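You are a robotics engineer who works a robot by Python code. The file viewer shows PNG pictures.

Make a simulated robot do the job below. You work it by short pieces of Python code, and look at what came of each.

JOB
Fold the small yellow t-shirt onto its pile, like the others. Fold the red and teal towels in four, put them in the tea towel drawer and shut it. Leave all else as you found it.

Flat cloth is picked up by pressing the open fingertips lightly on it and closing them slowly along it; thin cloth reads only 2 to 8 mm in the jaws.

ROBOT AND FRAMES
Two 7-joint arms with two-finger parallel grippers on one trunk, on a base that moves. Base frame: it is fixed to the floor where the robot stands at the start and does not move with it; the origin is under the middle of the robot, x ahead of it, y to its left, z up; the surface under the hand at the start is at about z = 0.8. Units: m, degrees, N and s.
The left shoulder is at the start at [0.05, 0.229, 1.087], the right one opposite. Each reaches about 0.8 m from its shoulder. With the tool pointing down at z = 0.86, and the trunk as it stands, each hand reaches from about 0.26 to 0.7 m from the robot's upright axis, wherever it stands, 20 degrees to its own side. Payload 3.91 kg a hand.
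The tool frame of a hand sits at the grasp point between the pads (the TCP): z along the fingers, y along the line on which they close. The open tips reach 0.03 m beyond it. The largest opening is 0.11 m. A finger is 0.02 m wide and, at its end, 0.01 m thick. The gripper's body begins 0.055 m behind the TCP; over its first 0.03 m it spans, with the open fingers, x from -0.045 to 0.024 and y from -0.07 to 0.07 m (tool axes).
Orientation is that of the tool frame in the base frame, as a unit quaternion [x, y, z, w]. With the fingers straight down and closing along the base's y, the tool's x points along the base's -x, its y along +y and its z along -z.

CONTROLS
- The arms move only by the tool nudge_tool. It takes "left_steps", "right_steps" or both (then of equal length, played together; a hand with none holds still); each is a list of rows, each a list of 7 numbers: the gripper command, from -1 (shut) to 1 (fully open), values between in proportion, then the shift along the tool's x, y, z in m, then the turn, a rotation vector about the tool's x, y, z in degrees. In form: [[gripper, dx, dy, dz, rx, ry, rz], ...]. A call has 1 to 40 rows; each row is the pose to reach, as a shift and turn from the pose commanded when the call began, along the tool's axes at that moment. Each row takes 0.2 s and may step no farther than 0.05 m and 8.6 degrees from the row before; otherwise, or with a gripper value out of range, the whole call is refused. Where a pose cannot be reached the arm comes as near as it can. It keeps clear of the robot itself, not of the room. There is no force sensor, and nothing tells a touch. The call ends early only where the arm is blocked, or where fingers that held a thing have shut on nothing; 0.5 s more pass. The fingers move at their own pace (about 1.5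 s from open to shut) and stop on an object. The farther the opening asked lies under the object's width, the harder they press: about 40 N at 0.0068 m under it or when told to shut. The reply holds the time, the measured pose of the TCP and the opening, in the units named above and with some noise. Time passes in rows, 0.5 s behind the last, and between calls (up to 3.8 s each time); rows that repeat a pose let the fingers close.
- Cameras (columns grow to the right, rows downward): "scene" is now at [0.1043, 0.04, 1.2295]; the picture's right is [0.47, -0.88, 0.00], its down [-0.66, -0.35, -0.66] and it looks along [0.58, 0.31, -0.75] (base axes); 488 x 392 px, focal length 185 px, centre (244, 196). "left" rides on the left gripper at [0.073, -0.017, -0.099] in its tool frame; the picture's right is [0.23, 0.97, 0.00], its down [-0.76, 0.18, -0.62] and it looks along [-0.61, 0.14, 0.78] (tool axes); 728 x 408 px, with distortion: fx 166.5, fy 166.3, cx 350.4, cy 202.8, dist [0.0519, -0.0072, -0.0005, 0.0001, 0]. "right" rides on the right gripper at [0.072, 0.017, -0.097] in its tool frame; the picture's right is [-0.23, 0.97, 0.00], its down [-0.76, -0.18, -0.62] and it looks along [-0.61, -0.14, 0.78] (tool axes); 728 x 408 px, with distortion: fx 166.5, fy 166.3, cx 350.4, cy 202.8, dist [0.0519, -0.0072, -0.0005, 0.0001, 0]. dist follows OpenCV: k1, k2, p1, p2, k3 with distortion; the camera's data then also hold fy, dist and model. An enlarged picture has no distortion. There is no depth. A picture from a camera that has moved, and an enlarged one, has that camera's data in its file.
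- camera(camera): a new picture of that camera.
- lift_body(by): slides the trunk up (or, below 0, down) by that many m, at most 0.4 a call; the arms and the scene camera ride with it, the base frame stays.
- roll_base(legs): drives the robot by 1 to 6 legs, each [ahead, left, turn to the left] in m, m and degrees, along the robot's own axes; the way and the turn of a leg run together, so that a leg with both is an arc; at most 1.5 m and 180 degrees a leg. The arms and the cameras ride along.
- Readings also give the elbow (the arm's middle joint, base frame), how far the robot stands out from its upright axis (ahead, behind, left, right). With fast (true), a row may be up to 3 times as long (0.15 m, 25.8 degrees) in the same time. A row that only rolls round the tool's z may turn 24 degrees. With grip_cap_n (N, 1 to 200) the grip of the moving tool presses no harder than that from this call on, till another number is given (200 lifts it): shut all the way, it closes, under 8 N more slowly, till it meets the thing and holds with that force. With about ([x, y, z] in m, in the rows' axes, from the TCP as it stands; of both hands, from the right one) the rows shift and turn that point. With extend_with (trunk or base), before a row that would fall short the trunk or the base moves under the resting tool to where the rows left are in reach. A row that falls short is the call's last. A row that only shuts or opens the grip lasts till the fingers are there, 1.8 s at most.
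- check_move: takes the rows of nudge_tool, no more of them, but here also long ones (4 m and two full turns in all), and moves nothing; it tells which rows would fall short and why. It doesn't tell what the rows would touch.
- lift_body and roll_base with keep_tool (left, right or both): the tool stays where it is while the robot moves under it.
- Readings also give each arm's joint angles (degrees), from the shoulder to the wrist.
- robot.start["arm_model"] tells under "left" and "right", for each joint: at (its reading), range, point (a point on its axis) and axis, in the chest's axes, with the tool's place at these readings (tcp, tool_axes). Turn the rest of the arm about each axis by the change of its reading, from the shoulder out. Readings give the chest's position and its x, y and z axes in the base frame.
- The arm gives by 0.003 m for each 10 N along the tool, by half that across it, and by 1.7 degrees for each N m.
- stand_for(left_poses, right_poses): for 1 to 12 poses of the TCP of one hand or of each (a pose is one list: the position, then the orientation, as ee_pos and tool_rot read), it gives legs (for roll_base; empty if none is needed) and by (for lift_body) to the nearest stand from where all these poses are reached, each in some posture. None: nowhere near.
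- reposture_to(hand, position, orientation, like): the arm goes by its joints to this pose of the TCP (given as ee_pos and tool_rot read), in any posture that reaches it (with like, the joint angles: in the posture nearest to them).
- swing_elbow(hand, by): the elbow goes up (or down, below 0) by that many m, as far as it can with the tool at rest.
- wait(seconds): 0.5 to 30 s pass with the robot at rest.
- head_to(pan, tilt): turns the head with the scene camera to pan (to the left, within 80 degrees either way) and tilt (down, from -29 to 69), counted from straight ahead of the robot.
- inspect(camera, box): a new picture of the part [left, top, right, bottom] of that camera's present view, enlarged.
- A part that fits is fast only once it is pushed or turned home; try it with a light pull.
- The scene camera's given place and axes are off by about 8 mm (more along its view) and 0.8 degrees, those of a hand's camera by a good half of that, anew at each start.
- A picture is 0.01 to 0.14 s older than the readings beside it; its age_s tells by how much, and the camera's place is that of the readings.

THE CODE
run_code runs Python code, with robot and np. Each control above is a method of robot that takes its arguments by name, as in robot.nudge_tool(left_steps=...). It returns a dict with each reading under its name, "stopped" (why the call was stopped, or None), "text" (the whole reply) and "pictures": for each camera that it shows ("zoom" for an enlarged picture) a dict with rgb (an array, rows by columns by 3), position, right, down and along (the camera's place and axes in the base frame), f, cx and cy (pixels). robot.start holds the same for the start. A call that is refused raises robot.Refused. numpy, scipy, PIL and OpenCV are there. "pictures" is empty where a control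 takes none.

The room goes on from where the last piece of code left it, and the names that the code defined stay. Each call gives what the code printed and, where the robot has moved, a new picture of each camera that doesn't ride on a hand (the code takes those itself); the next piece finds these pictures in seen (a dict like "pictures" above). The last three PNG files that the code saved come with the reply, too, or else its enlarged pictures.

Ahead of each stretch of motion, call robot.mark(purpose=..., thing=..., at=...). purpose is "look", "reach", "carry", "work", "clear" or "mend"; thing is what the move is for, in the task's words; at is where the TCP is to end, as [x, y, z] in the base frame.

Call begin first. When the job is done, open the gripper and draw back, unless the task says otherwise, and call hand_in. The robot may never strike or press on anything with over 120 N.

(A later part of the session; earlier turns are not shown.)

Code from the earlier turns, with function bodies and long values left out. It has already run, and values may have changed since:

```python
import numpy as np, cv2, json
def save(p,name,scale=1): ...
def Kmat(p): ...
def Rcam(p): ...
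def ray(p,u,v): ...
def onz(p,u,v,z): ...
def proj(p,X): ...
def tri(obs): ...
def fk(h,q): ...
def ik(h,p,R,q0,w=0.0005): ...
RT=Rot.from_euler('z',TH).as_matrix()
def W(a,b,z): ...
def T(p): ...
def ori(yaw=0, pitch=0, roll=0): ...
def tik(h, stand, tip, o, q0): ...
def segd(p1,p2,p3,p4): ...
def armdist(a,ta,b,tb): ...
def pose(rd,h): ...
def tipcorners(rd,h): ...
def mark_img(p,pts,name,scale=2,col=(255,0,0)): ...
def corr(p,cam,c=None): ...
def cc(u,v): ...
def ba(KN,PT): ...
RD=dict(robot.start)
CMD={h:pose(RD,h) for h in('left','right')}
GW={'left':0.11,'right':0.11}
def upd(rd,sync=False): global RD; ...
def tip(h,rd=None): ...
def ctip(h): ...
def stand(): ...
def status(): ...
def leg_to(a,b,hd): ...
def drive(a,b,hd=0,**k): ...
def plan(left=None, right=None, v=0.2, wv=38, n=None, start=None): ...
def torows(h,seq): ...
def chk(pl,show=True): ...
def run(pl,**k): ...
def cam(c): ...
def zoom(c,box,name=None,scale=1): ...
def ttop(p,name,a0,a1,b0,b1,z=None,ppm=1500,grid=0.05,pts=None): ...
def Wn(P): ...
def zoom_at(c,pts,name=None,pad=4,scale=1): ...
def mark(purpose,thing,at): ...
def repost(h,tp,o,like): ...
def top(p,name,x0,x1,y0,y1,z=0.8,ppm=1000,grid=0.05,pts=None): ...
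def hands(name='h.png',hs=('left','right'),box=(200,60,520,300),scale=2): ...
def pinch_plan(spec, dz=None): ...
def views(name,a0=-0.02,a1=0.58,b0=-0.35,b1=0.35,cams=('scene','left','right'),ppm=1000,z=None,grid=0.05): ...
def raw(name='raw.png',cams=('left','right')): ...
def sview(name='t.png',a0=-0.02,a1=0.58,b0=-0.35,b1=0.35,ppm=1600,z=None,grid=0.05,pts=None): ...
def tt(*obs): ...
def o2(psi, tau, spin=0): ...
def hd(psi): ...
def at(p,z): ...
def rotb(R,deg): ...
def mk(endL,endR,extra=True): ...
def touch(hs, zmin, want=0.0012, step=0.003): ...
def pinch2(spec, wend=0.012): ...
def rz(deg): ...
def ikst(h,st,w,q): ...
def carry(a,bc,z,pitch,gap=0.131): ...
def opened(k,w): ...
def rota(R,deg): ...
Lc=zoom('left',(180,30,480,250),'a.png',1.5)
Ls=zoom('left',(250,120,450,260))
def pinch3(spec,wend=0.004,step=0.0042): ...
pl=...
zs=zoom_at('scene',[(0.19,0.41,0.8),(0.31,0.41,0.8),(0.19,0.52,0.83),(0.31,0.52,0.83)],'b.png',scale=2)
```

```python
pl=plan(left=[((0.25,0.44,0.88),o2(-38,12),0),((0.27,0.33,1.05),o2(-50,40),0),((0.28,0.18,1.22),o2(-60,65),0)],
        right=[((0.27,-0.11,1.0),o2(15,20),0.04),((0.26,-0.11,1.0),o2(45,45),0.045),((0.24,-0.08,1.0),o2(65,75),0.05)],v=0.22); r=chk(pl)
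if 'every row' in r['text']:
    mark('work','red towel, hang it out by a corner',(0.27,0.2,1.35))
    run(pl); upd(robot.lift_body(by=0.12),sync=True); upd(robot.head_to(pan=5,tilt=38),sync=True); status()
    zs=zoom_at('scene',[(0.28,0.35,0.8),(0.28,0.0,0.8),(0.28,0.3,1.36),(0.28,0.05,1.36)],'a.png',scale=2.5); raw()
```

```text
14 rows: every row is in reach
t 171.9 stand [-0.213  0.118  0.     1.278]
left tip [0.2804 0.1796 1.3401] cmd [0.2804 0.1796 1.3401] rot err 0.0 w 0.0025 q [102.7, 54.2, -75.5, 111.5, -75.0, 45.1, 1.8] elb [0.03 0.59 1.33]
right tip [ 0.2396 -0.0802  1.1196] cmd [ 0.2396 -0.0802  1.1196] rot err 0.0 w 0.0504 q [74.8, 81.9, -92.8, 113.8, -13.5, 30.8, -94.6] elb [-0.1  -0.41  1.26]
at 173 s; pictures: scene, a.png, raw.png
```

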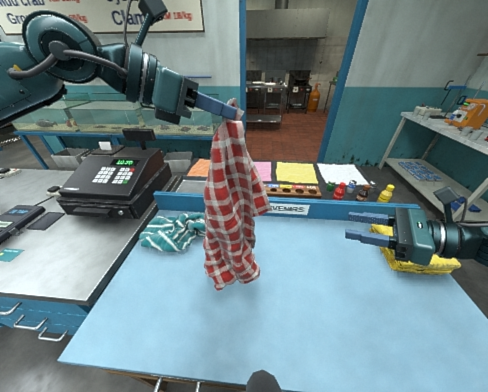

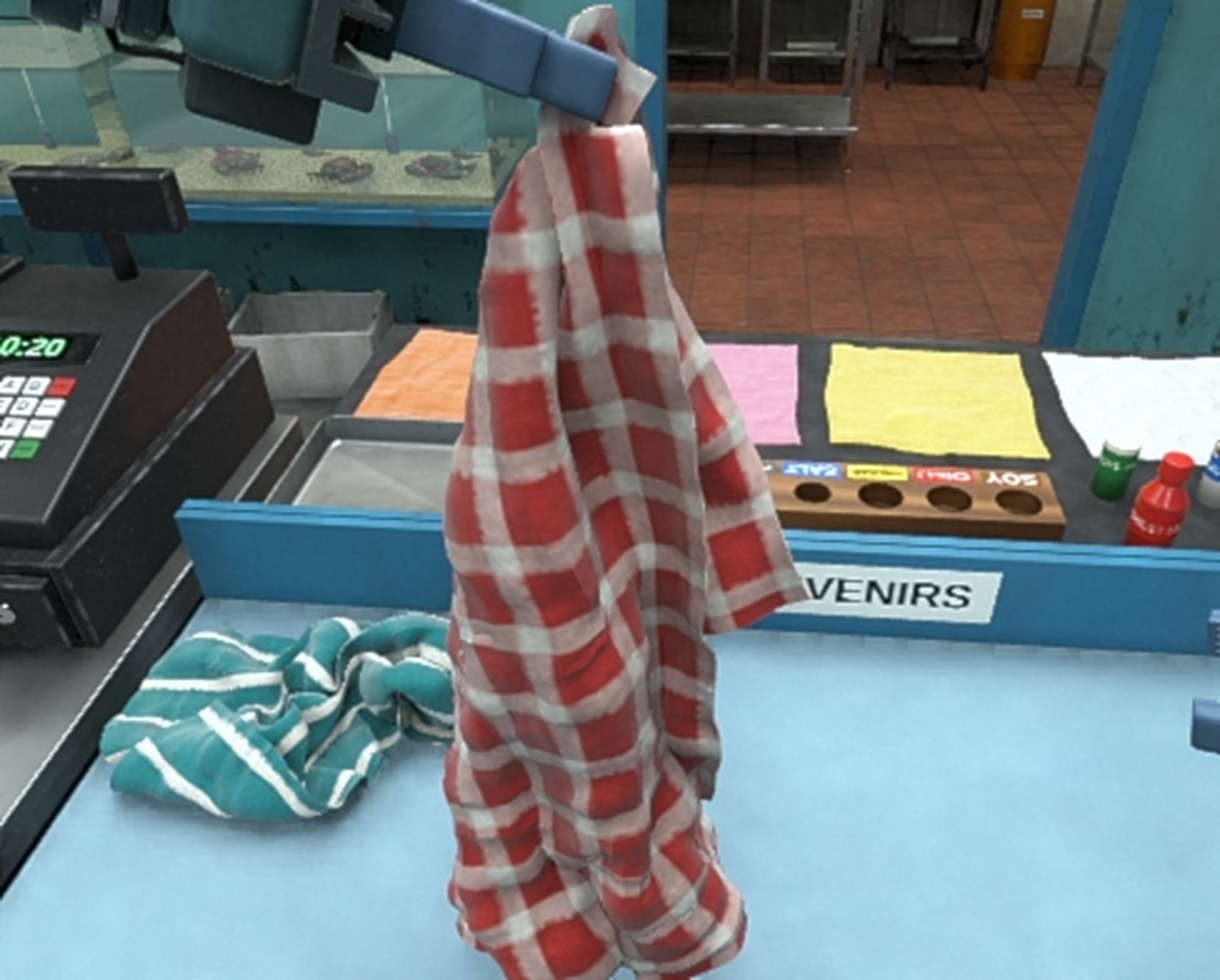

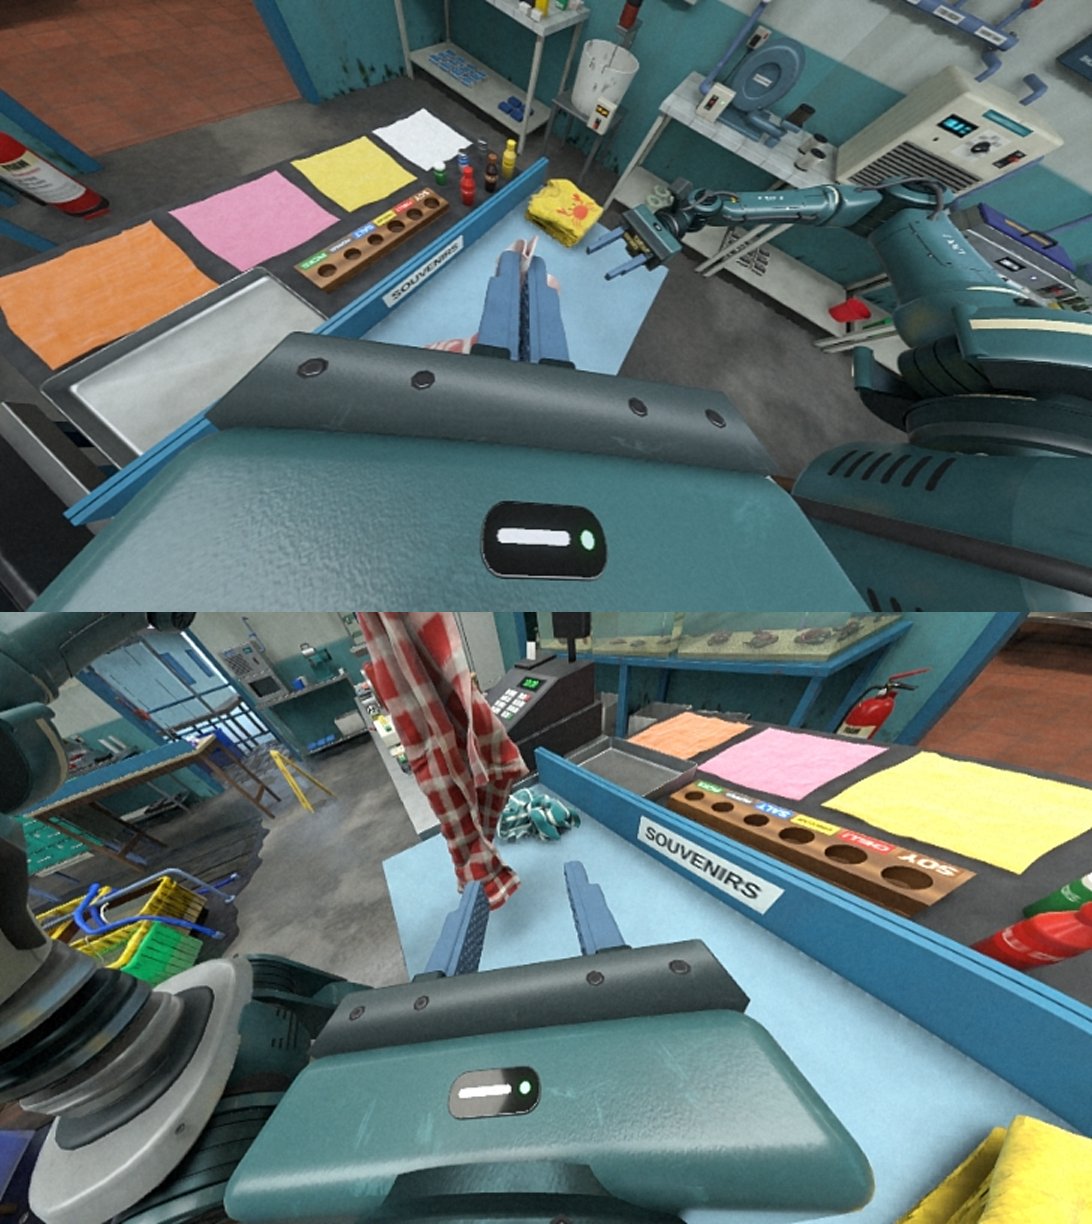

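```python
zs=zoom('scene',[225,165,290,240],'a.png',2); zb=zoom('right',(250,10,400,140),'b.png',1.7); zs2=zoom('scene',[190,220,280,300],'c.png',2)
```

```text
at 176 s; pictures: a.png, b.png, c.png
```

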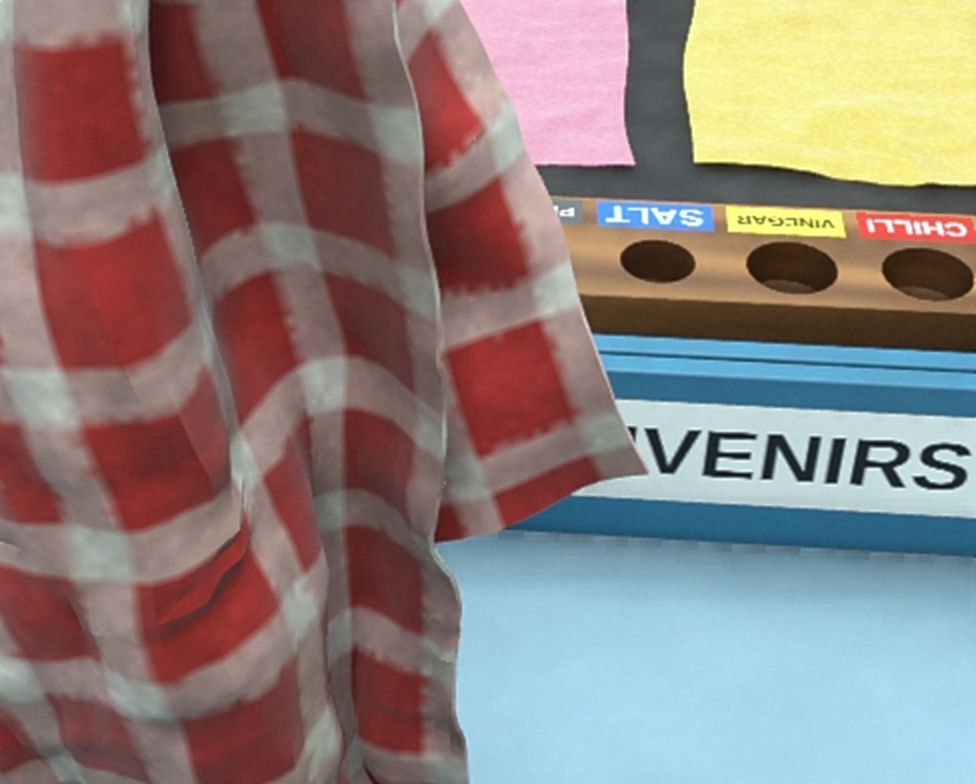

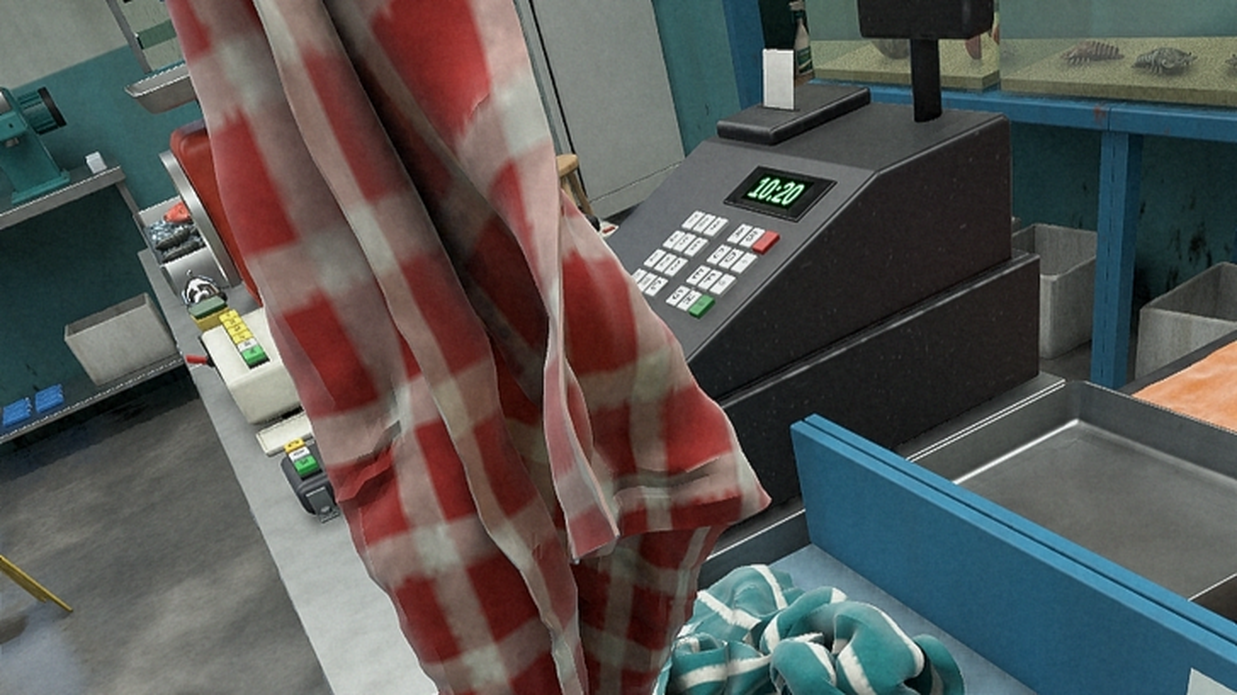

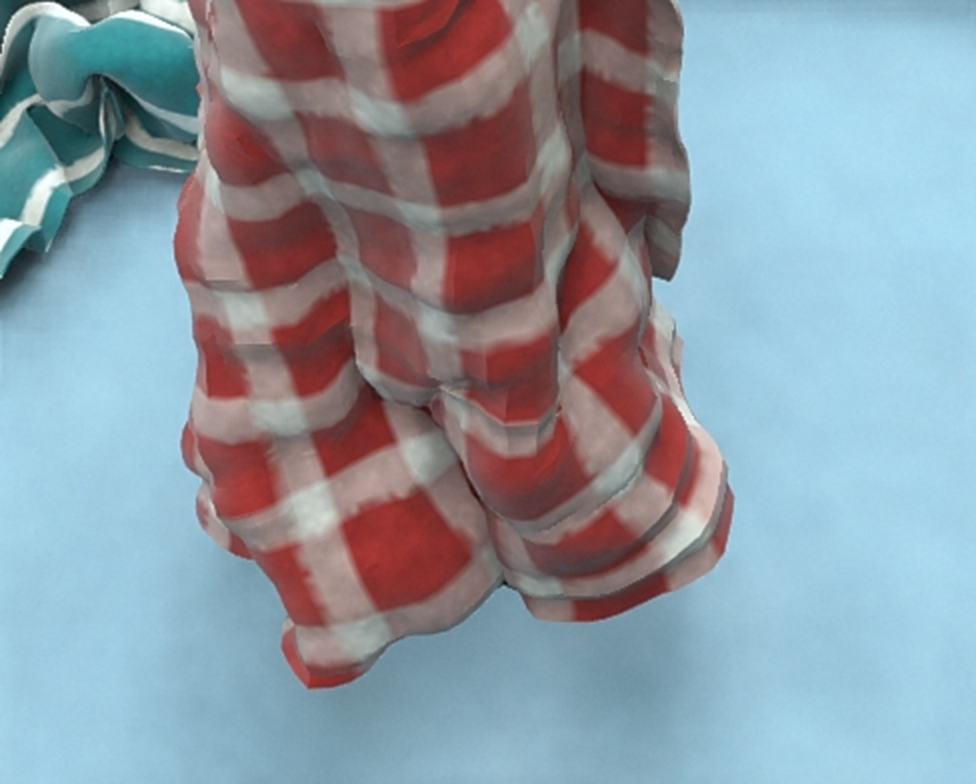

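```python
print('corner',tt((zs,646/2,473/2),(zb,574/1.7,561/1.7)))
print('edge up1 white',tt((zs,575/2,285/2),(zb,548/1.7,385/1.7)))
print('edge up2 white',tt((zs,515/2,130/2),(zb,540/1.7,110/1.7)))
print('bottom',tt((zs,500/2,530/2),(zb,619/1.7,538/1.7)))
Rc=cam('right');Sc=cam('scene')
print('lowest',tt((zs2,310/2,686/2),(Rc,497/1.5,(912-612)/1.5)))
```

```text
corner (array([0.2708, 0.0849, 1.1144]), [0.0065, 0.0065])
edge up1 white (array([0.2871, 0.1048, 1.1521]), [0.0102, 0.0102])
edge up2 white (array([0.3068, 0.1218, 1.1913]), [0.0015, 0.0015])
bottom (array([0.2876, 0.1201, 1.0908]), [0.0037, 0.0037])
lowest (array([0.2372, 0.2505, 0.74  ]), [0.0079, 0.0079])
at 176 s; pictures: none, as the robot has not moved
```

```python
oG=o2(60,82); cg=np.array([0.273,0.085,1.112]); dirG=RT.T@oG[:,2]
pl=plan(right=[(cg-0.04*dirG,oG,0.045)],v=0.15); r=chk(pl)
def tips(h):
    p,R=pose(RD,h); w=RD[h+'_gripper_width']/2
    return np.array([p+R@np.array([x,s*w,0.03]) for s in(1,-1) for x in(0.01,-0.01)])
if 'every row' in r['text']:
    mark('reach','red towel, second corner',cg)
    run(pl); status()
    zs=zoom_at('scene',[cg+[0,0.06,0.06],cg+[0,-0.09,-0.05]]); mark_img(zs,tips('right'),'a.png',2)
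    zb=zoom('right',(250,60,450,230)); mark_img(zb,tips('right'),'b.png',1.7)
```

```text
5 rows: every row is in reach
t 177.4 stand [-0.213  0.118  0.     1.278]
left tip [0.2793 0.1793 1.34  ] cmd [0.2804 0.1796 1.3401] rot err 0.2 w 0.0025 q [102.7, 54.3, -75.5, 111.7, -75.1, 45.1, 2.0] elb [0.03 0.59 1.33]
right tip [0.2541 0.0507 1.1181] cmd [0.2532 0.0507 1.1176] rot err 0.2 w 0.0443 q [58.6, 63.6, -80.1, 121.2, -4.7, 2.0, -106.9] elb [-0.03 -0.38  1.2 ]
at 178 s; pictures: scene, a.png, b.png
```

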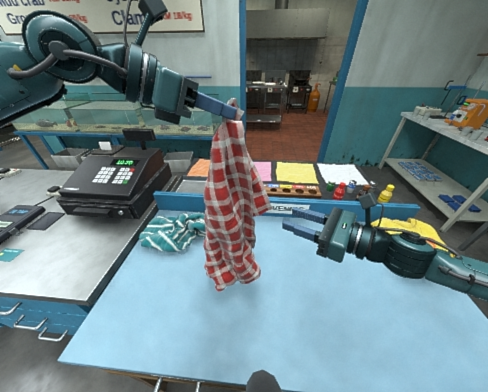

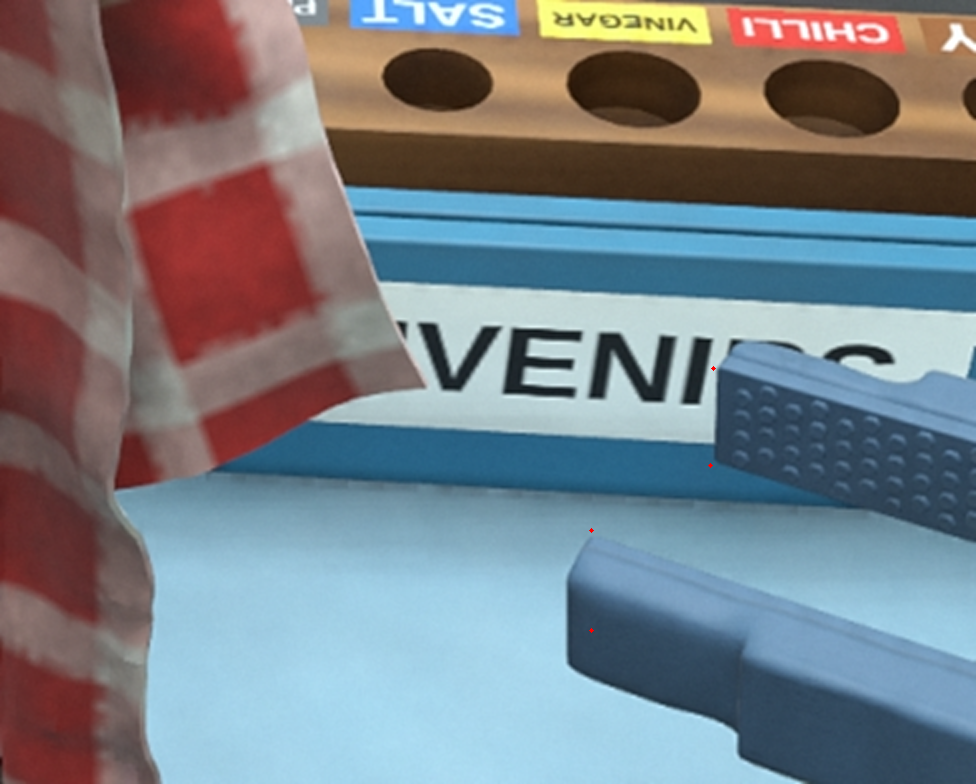

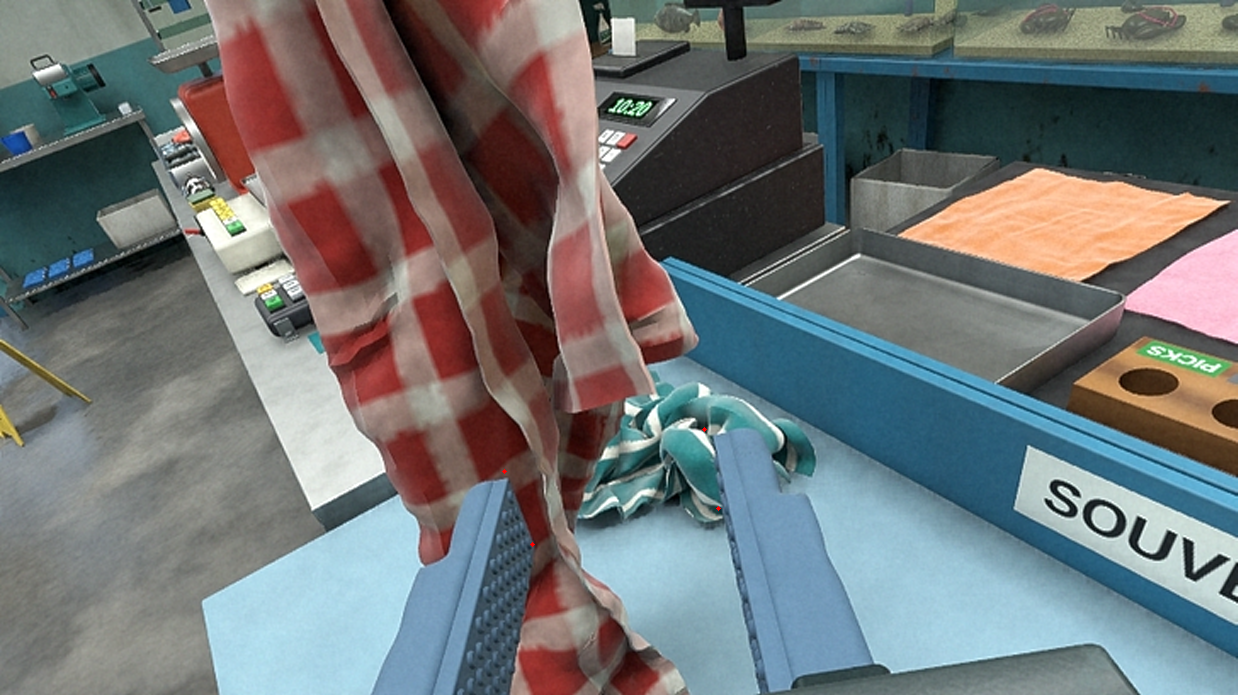

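```python
cA=tt((zs,426/2,387/2),(zb,655/1.7,393/1.7)); print('corner',cA)
print('white sq edge',tt((zs,393/2,322/2),(zb,640/1.7,355/1.7)))
print('edge up',tt((zs,318/2,112/2),(zb,608/1.7,245/1.7)))
print('bottom',tt((zs,215/2,470/2),(zb,573/1.7,412/1.7)))
```

```text
corner (array([0.2859, 0.0843, 1.1111]), [0.0011, 0.0011])
white sq edge (array([0.2881, 0.0905, 1.1212]), [0.0005, 0.0005])
edge up (array([0.2966, 0.105 , 1.15  ]), [0.0063, 0.0063])
bottom (array([0.2746, 0.1185, 1.0978]), [0.0005, 0.0005])
at 178 s; pictures: none, as the robot has not moved
```

```python
oG=o2(80,84); dirG=RT.T@oG[:,2]; tg=np.array([0.286,0.110,1.117])
pl=plan(right=[(tg-0.045*dirG,oG,0.036),(tg,oG,0.034)],v=[0.1,0.08]); r=chk(pl)
if 'every row' in r['text']:
    run(pl); zoom('right',(250,90,450,240),'c.png',1.5)
    run(plan(right=[(tg,oG,0.014),(tg,oG,0.0)],n=[2,1])); run({'right':[(CMD['right'][0],CMD['right'][1],0.0)]}) if RD['right_gripper_width']>0.006 else None
    status()
    zs=zoom_at('scene',[tg+[0,0.06,0.06],tg+[0,-0.09,-0.05]],'a.png',scale=2); zoom('right',(250,90,450,240),'b.png',1.5)
```

```text
6 rows: every row is in reach
t 181.1 stand [-0.213  0.118  0.     1.277]
left tip [0.2796 0.1797 1.3401] cmd [0.2804 0.1796 1.3401] rot err 0.2 w 0.0025 q [102.8, 54.2, -75.4, 111.6, -75.0, 45.2, 2.0] elb [0.03 0.59 1.33]
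right tip [0.2873 0.1097 1.118 ] cmd [0.286 0.11  1.117] rot err 0.1 w 0.0019 q [71.4, 47.0, -89.6, 97.2, -5.8, 28.6, -103.0] elb [ 0.05 -0.32  1.2 ]
at 181 s; pictures: scene, c.png, a.png, b.png
```

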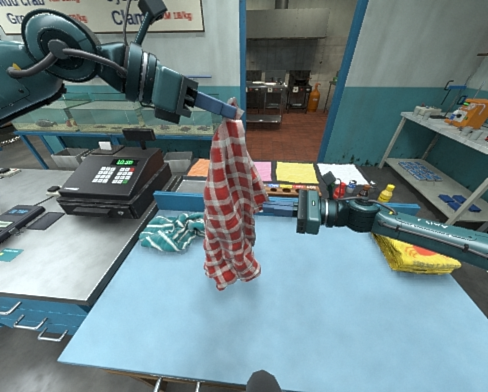

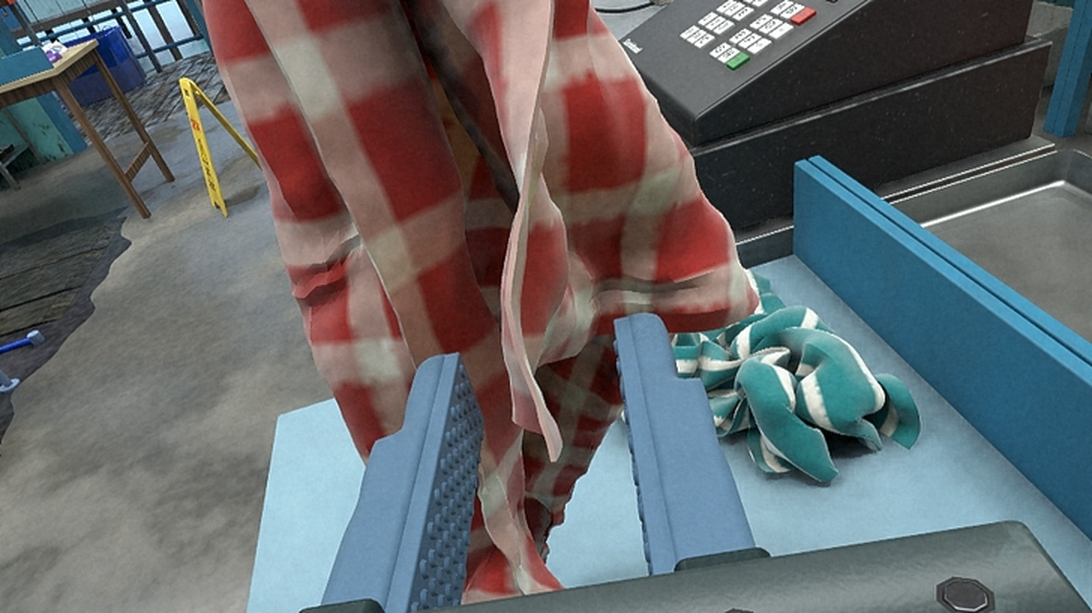

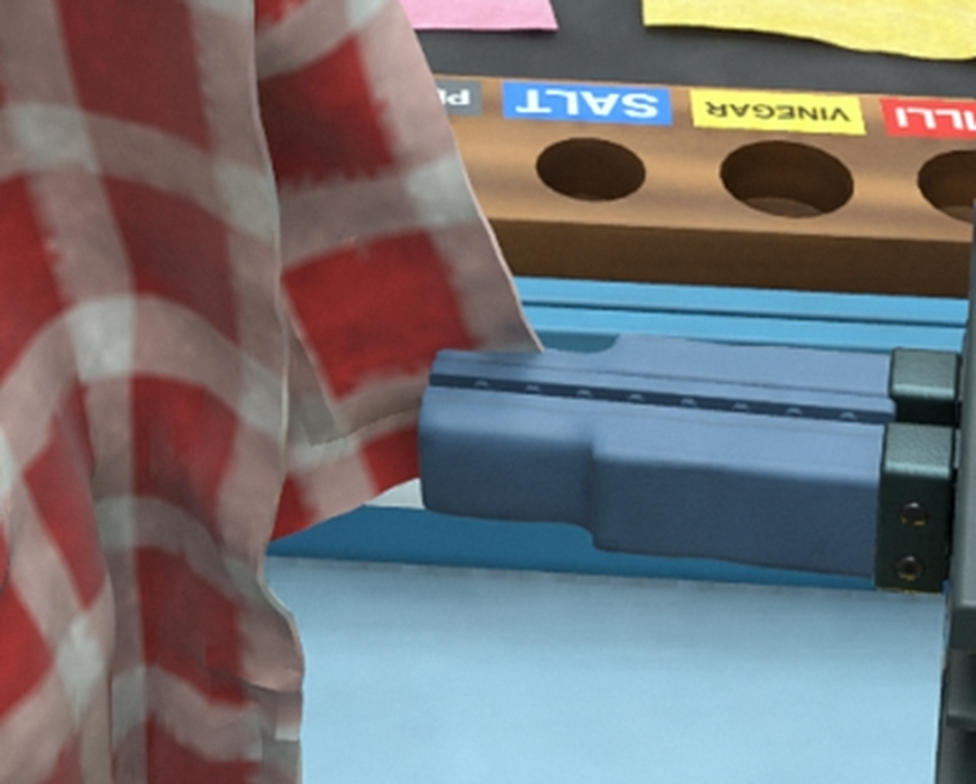

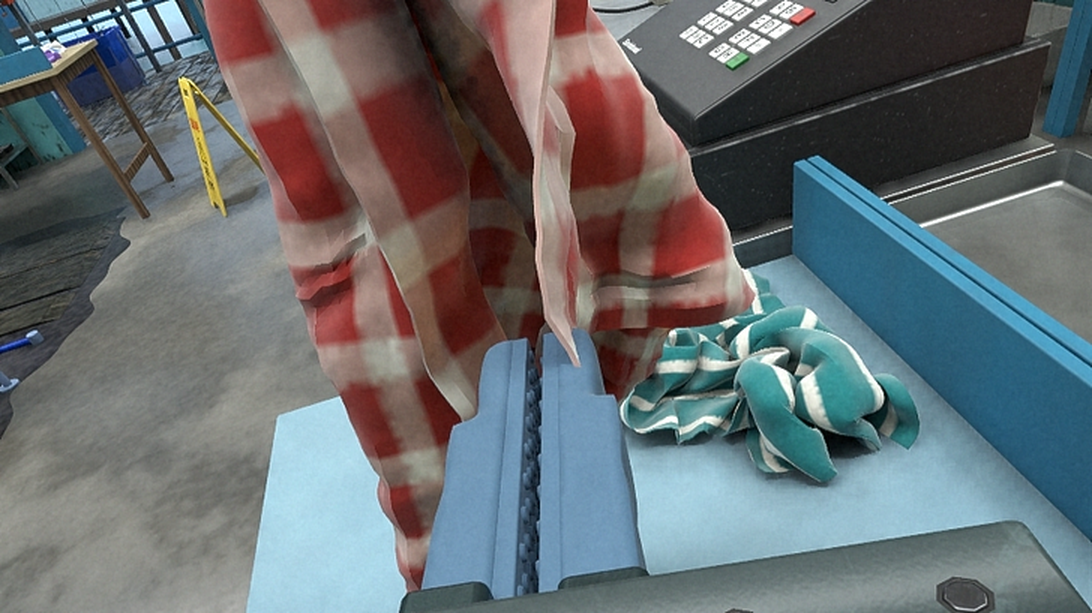

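```python
KL=[];KR=[]
for ang,cb,cz,oL_,oR_ in [(50,0.125,1.26,o2(-70,65),o2(85,72)),(25,0.105,1.30,o2(-80,62),o2(88,60)),(0,0.09,1.33,o2(-88,60),o2(90,52))]:
    d=np.array([0,np.cos(np.radians(ang)),np.sin(np.radians(ang))])*0.116; c=np.array([0.29,cb,cz])
    KL.append((c+d,oL_,0));KR.append((c-d,oR_,0))
pl=plan(left=KL,right=KR,v=0.18); r=chk(pl)
if 'every row' in r['text']:
    mark('work','red towel, spread it',(0.29,-0.026,1.35))
    run(pl); status(); zs=zoom_at('scene',[(0.29,0.3,0.78),(0.29,-0.12,0.78),(0.29,0.26,1.36),(0.29,-0.08,1.36)],'a.png',scale=2.5); raw()
```

```text
9 rows: every row is in reach
t 183.6 stand [-0.213  0.118  0.     1.278]
left tip [0.2885 0.2053 1.3307] cmd [0.29  0.206 1.33 ] rot err 0.5 w 0.0025 q [93.6, 45.0, -65.2, 85.1, -47.4, 73.1, -43.2] elb [0.07 0.55 1.3 ]
right tip [ 0.2901 -0.0266  1.3305] cmd [ 0.29  -0.026  1.33 ] rot err 0.6 w 0.0019 q [124.1, 48.1, -108.4, 78.9, -24.3, 74.9, -61.7] elb [ 0.02 -0.33  1.4 ]
at 184 s; pictures: scene, a.png, raw.png
```

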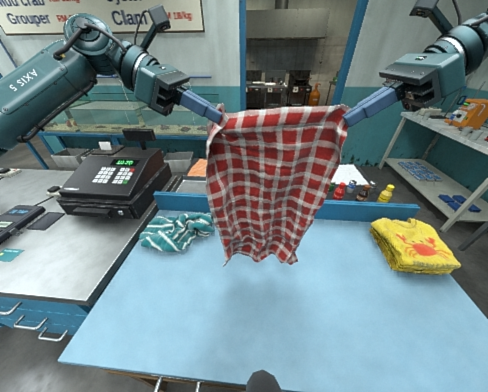

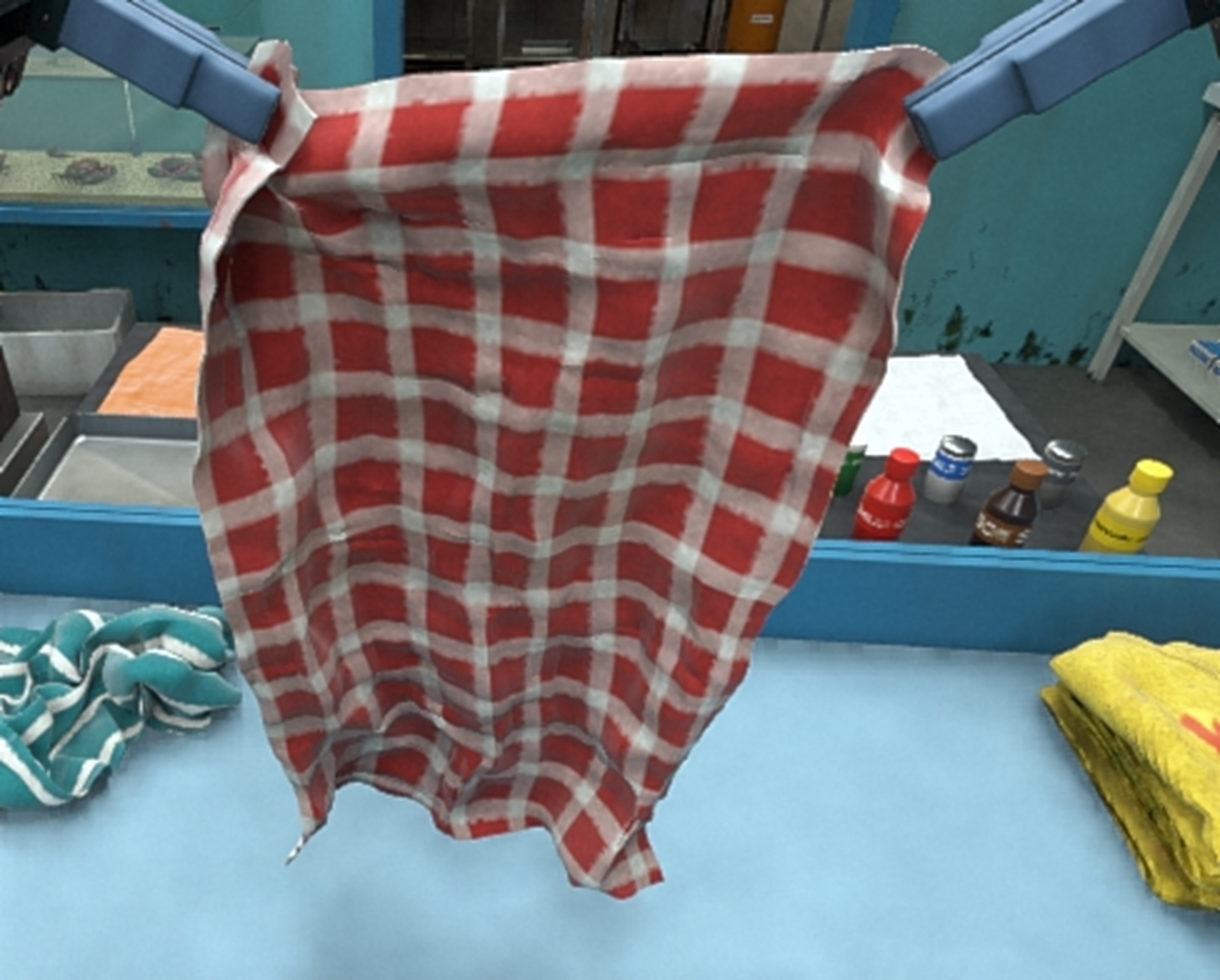

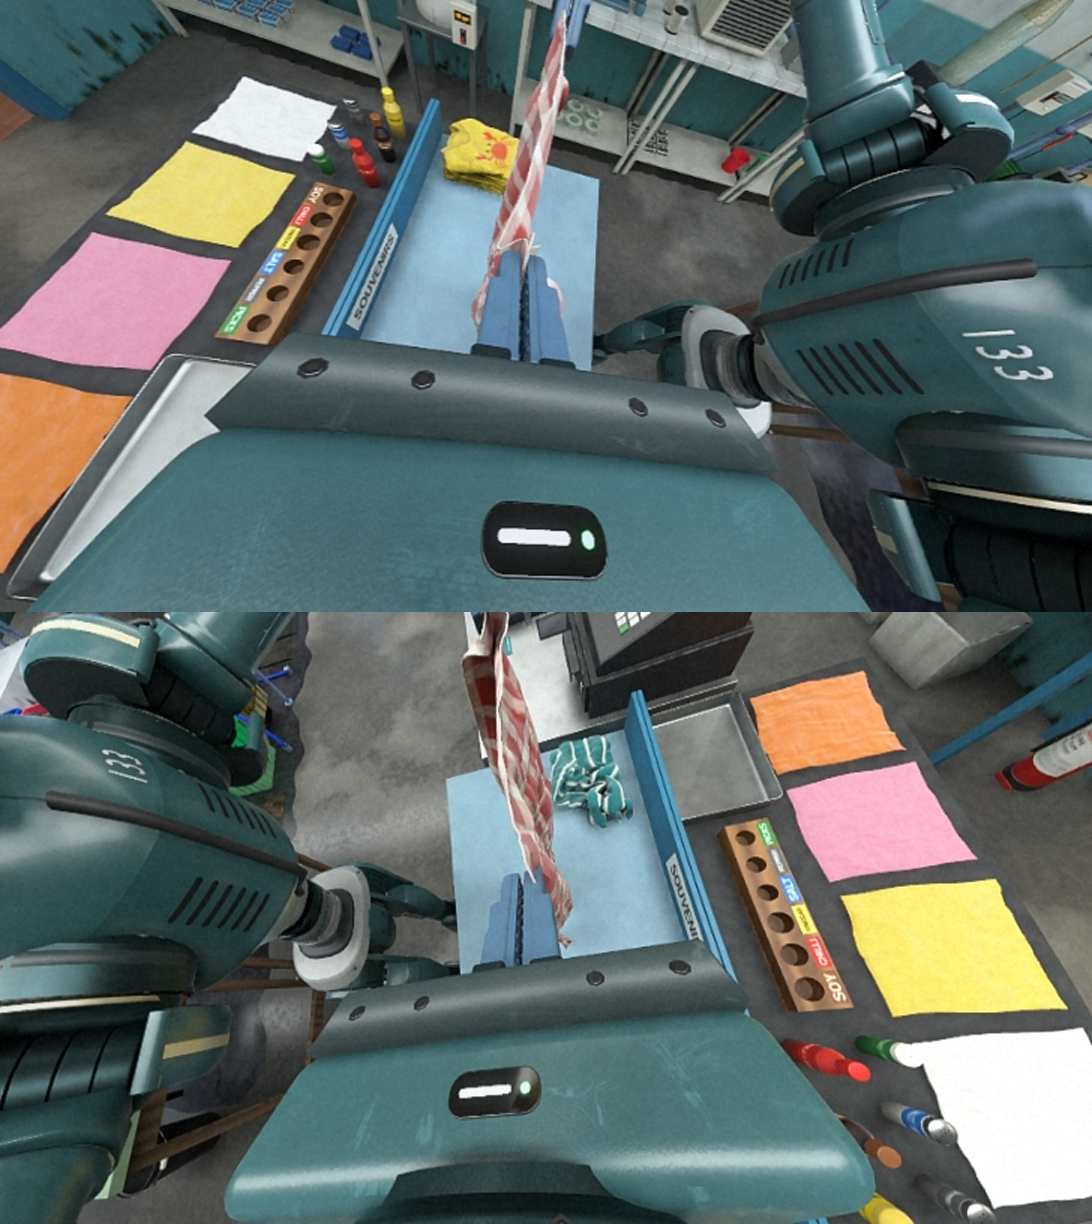

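```python
def ona(p,u,v,a):
    o,d=ray(p,u,v); o=T(o); d=RT.T@d; return (o+d*(a-o[0])/d[0]).round(3)
for a in (0.27,0.30,0.33): print(a,ona(zs,290/2.5,863/2.5,a),ona(zs,663/2.5,881/2.5,a),ona(zs,470/2.5,838/2.5,a))
print('top',[ona(zs,u/2.5,v/2.5,0.29) for u,v in[(378,85),(490,73),(603,62),(727,56),(848,52)]])
def hold(a,z,psi,tau,bc=0.075,gap=0.236,pitch=0,w=0):
    return ((a,bc+gap/2,z),rotb(o2(-psi,tau+4),pitch),w),((a,bc-gap/2,z),rotb(o2(psi,tau-4),pitch),w)
def run2(K,check=True,**k):
    pl=plan(left=[x[0] for x in K],right=[x[1] for x in K],**k); r=chk(pl)
    if 'every row' in r['text']: return run(pl)
    return False
K=[hold(0.42,1.33,70,62),hold(0.52,1.33,48,70)]
r=chk(plan(left=[x[0] for x in K],right=[x[1] for x in K]))
```

```text
0.27 [0.27  0.222 0.882] [ 0.27  -0.009  0.895] [0.27  0.11  0.924]
0.3 [0.3   0.23  0.834] [ 0.3   -0.021  0.848] [0.3   0.108 0.88 ]
0.33 [0.33  0.239 0.786] [ 0.33  -0.033  0.801] [0.33  0.107 0.835]
top [array([0.29 , 0.164, 1.342]), array([0.29 , 0.124, 1.347]), array([0.29 , 0.086, 1.351]), array([0.29 , 0.045, 1.353]), array([0.29 , 0.005, 1.355])]
8 rows: every row is in reach
at 188 s; pictures: scene
```

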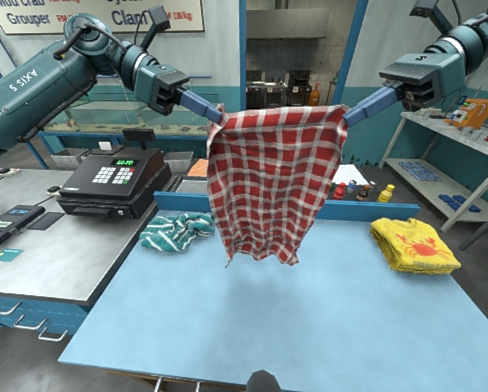

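```python
def hold(a,z,psi,tau,bc=0.075,gap=0.236,pitch=0,w=0):
    return ((a,bc+gap/2,z+0.005),rotb(o2(-psi,tau+4),pitch),w),((a,bc-gap/2,z-0.006),rotb(o2(psi,tau-4),pitch),w)
mark('work','red towel, lay its lower half flat',(0.04,0.19,1.04))
run2([hold(0.42,1.33,70,62),hold(0.515,1.33,48,70)],v=0.18)
upd(robot.lift_body(by=-0.05),sync=True)
ok=run2([hold(0.44,1.235,62,64),hold(0.32,1.155,80,58),hold(0.18,1.08,88,56),hold(0.04,1.02,90,56)],v=0.16)
upd(robot.head_to(pan=0,tilt=52),sync=True); status()
sview(a0=-0.02,a1=0.58,b0=-0.15,b1=0.40,ppm=1600,z=0.80); raw()
```

```text
8 rows: every row is in reach
18 rows: every row is in reach
t 197.5 stand [-0.213  0.118  0.     1.227]
left tip [0.0421 0.1927 1.0227] cmd [0.0421 0.1927 1.0227] rot err 0.0 w 0.0025 q [57.0, 78.2, -81.3, 143.8, -71.2, 30.7, -49.7] elb [-0.09  0.65  1.18]
right tip [ 0.0404 -0.0415  1.0129] cmd [ 0.0404 -0.0415  1.0129] rot err 0.0 w 0.0019 q [105.4, 95.2, -125.4, 141.2, -59.7, 45.6, -65.3] elb [-0.17 -0.42  1.21]
at 198 s; pictures: scene, t.png, raw.png
```

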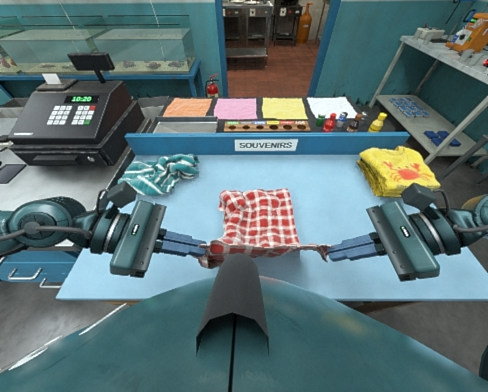

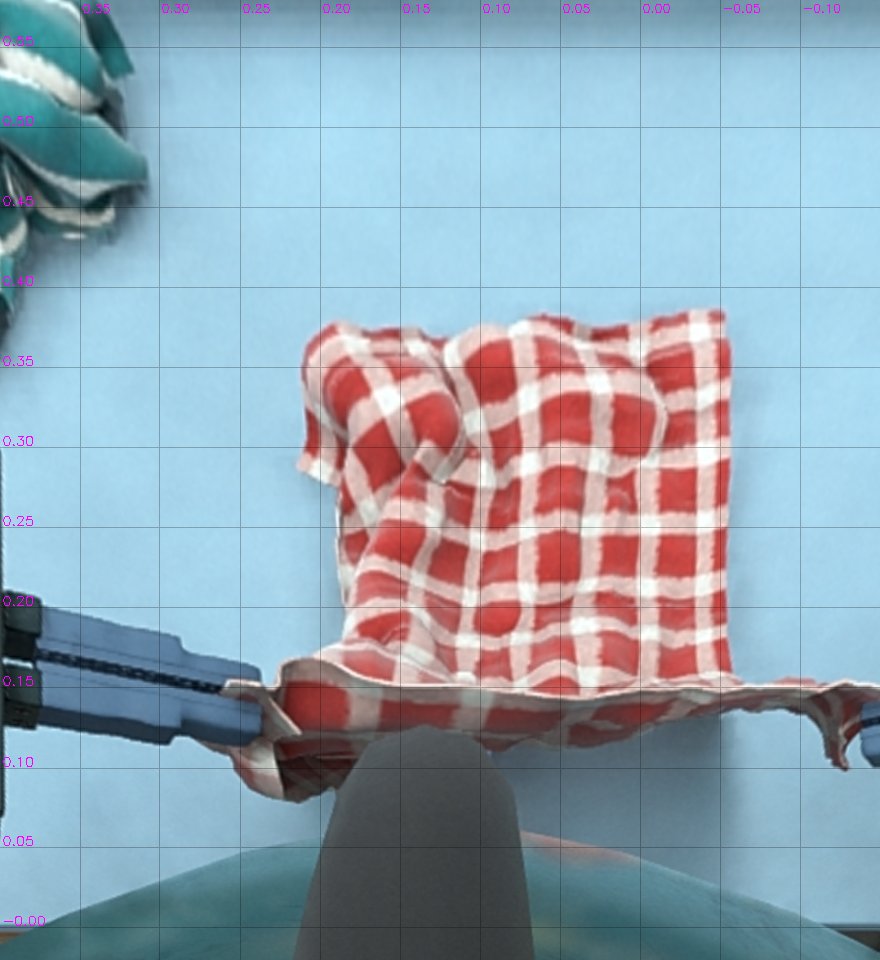

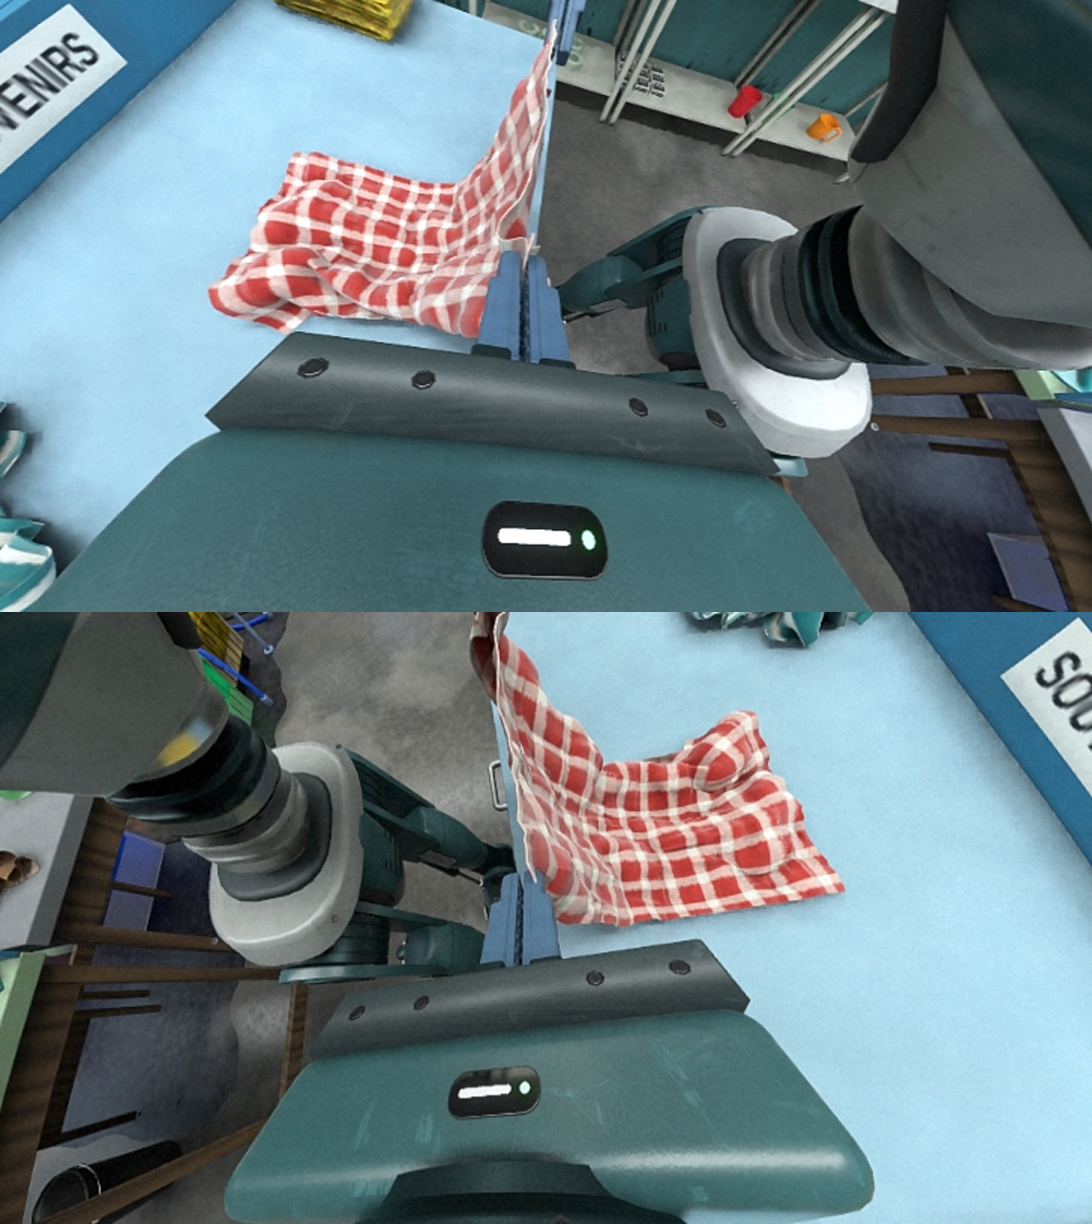

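```python
KL=[((0.13,0.19,1.13),o2(-88,62),0),((0.22,0.175,1.19),o2(-84,72),0),((0.26,0.135,1.185),o2(-80,84),0)]
KR=[((0.13,-0.04,1.15),o2(88,56),0),((0.22,-0.01,1.32),o2(82,56),0),((0.26,0.045,1.39),o2(75,52),0)]
pl=plan(left=KL,right=KR,v=0.22); r=chk(pl)
if 'every row' in r['text']:
    mark('mend','red towel, take its left corner flat',(0.26,0.16,1.17))
    run(pl)
    run(plan(left=[((0.26,0.137,1.18),o2(-80,84),0.03),((0.25,0.20,1.14),o2(-80,84),0.036)],n=[3,3]))
    upd(robot.head_to(pan=0,tilt=35),sync=True); status()
    zs=zoom_at('scene',[(0.26,0.25,0.85),(0.26,-0.1,0.85),(0.26,0.22,1.4),(0.26,-0.05,1.4)],'a.png',scale=2.5); raw()
```

```text
12 rows: every row is in reach
t 207.8 stand [-0.213  0.118  0.     1.228]
left tip [0.2489 0.2004 1.1404] cmd [0.2489 0.2004 1.1404] rot err 0.0 w 0.0363 q [52.0, 59.2, -54.8, 109.3, -35.6, 39.1, -71.0] elb [-0.02  0.61  1.13]
right tip [0.259  0.0464 1.3901] cmd [0.259  0.0464 1.3901] rot err 0.0 w 0.0019 q [135.2, 42.2, -100.5, 84.2, -33.2, 67.1, -29.6] elb [ 0.01 -0.3   1.4 ]
at 208 s; pictures: scene, a.png, raw.png
```

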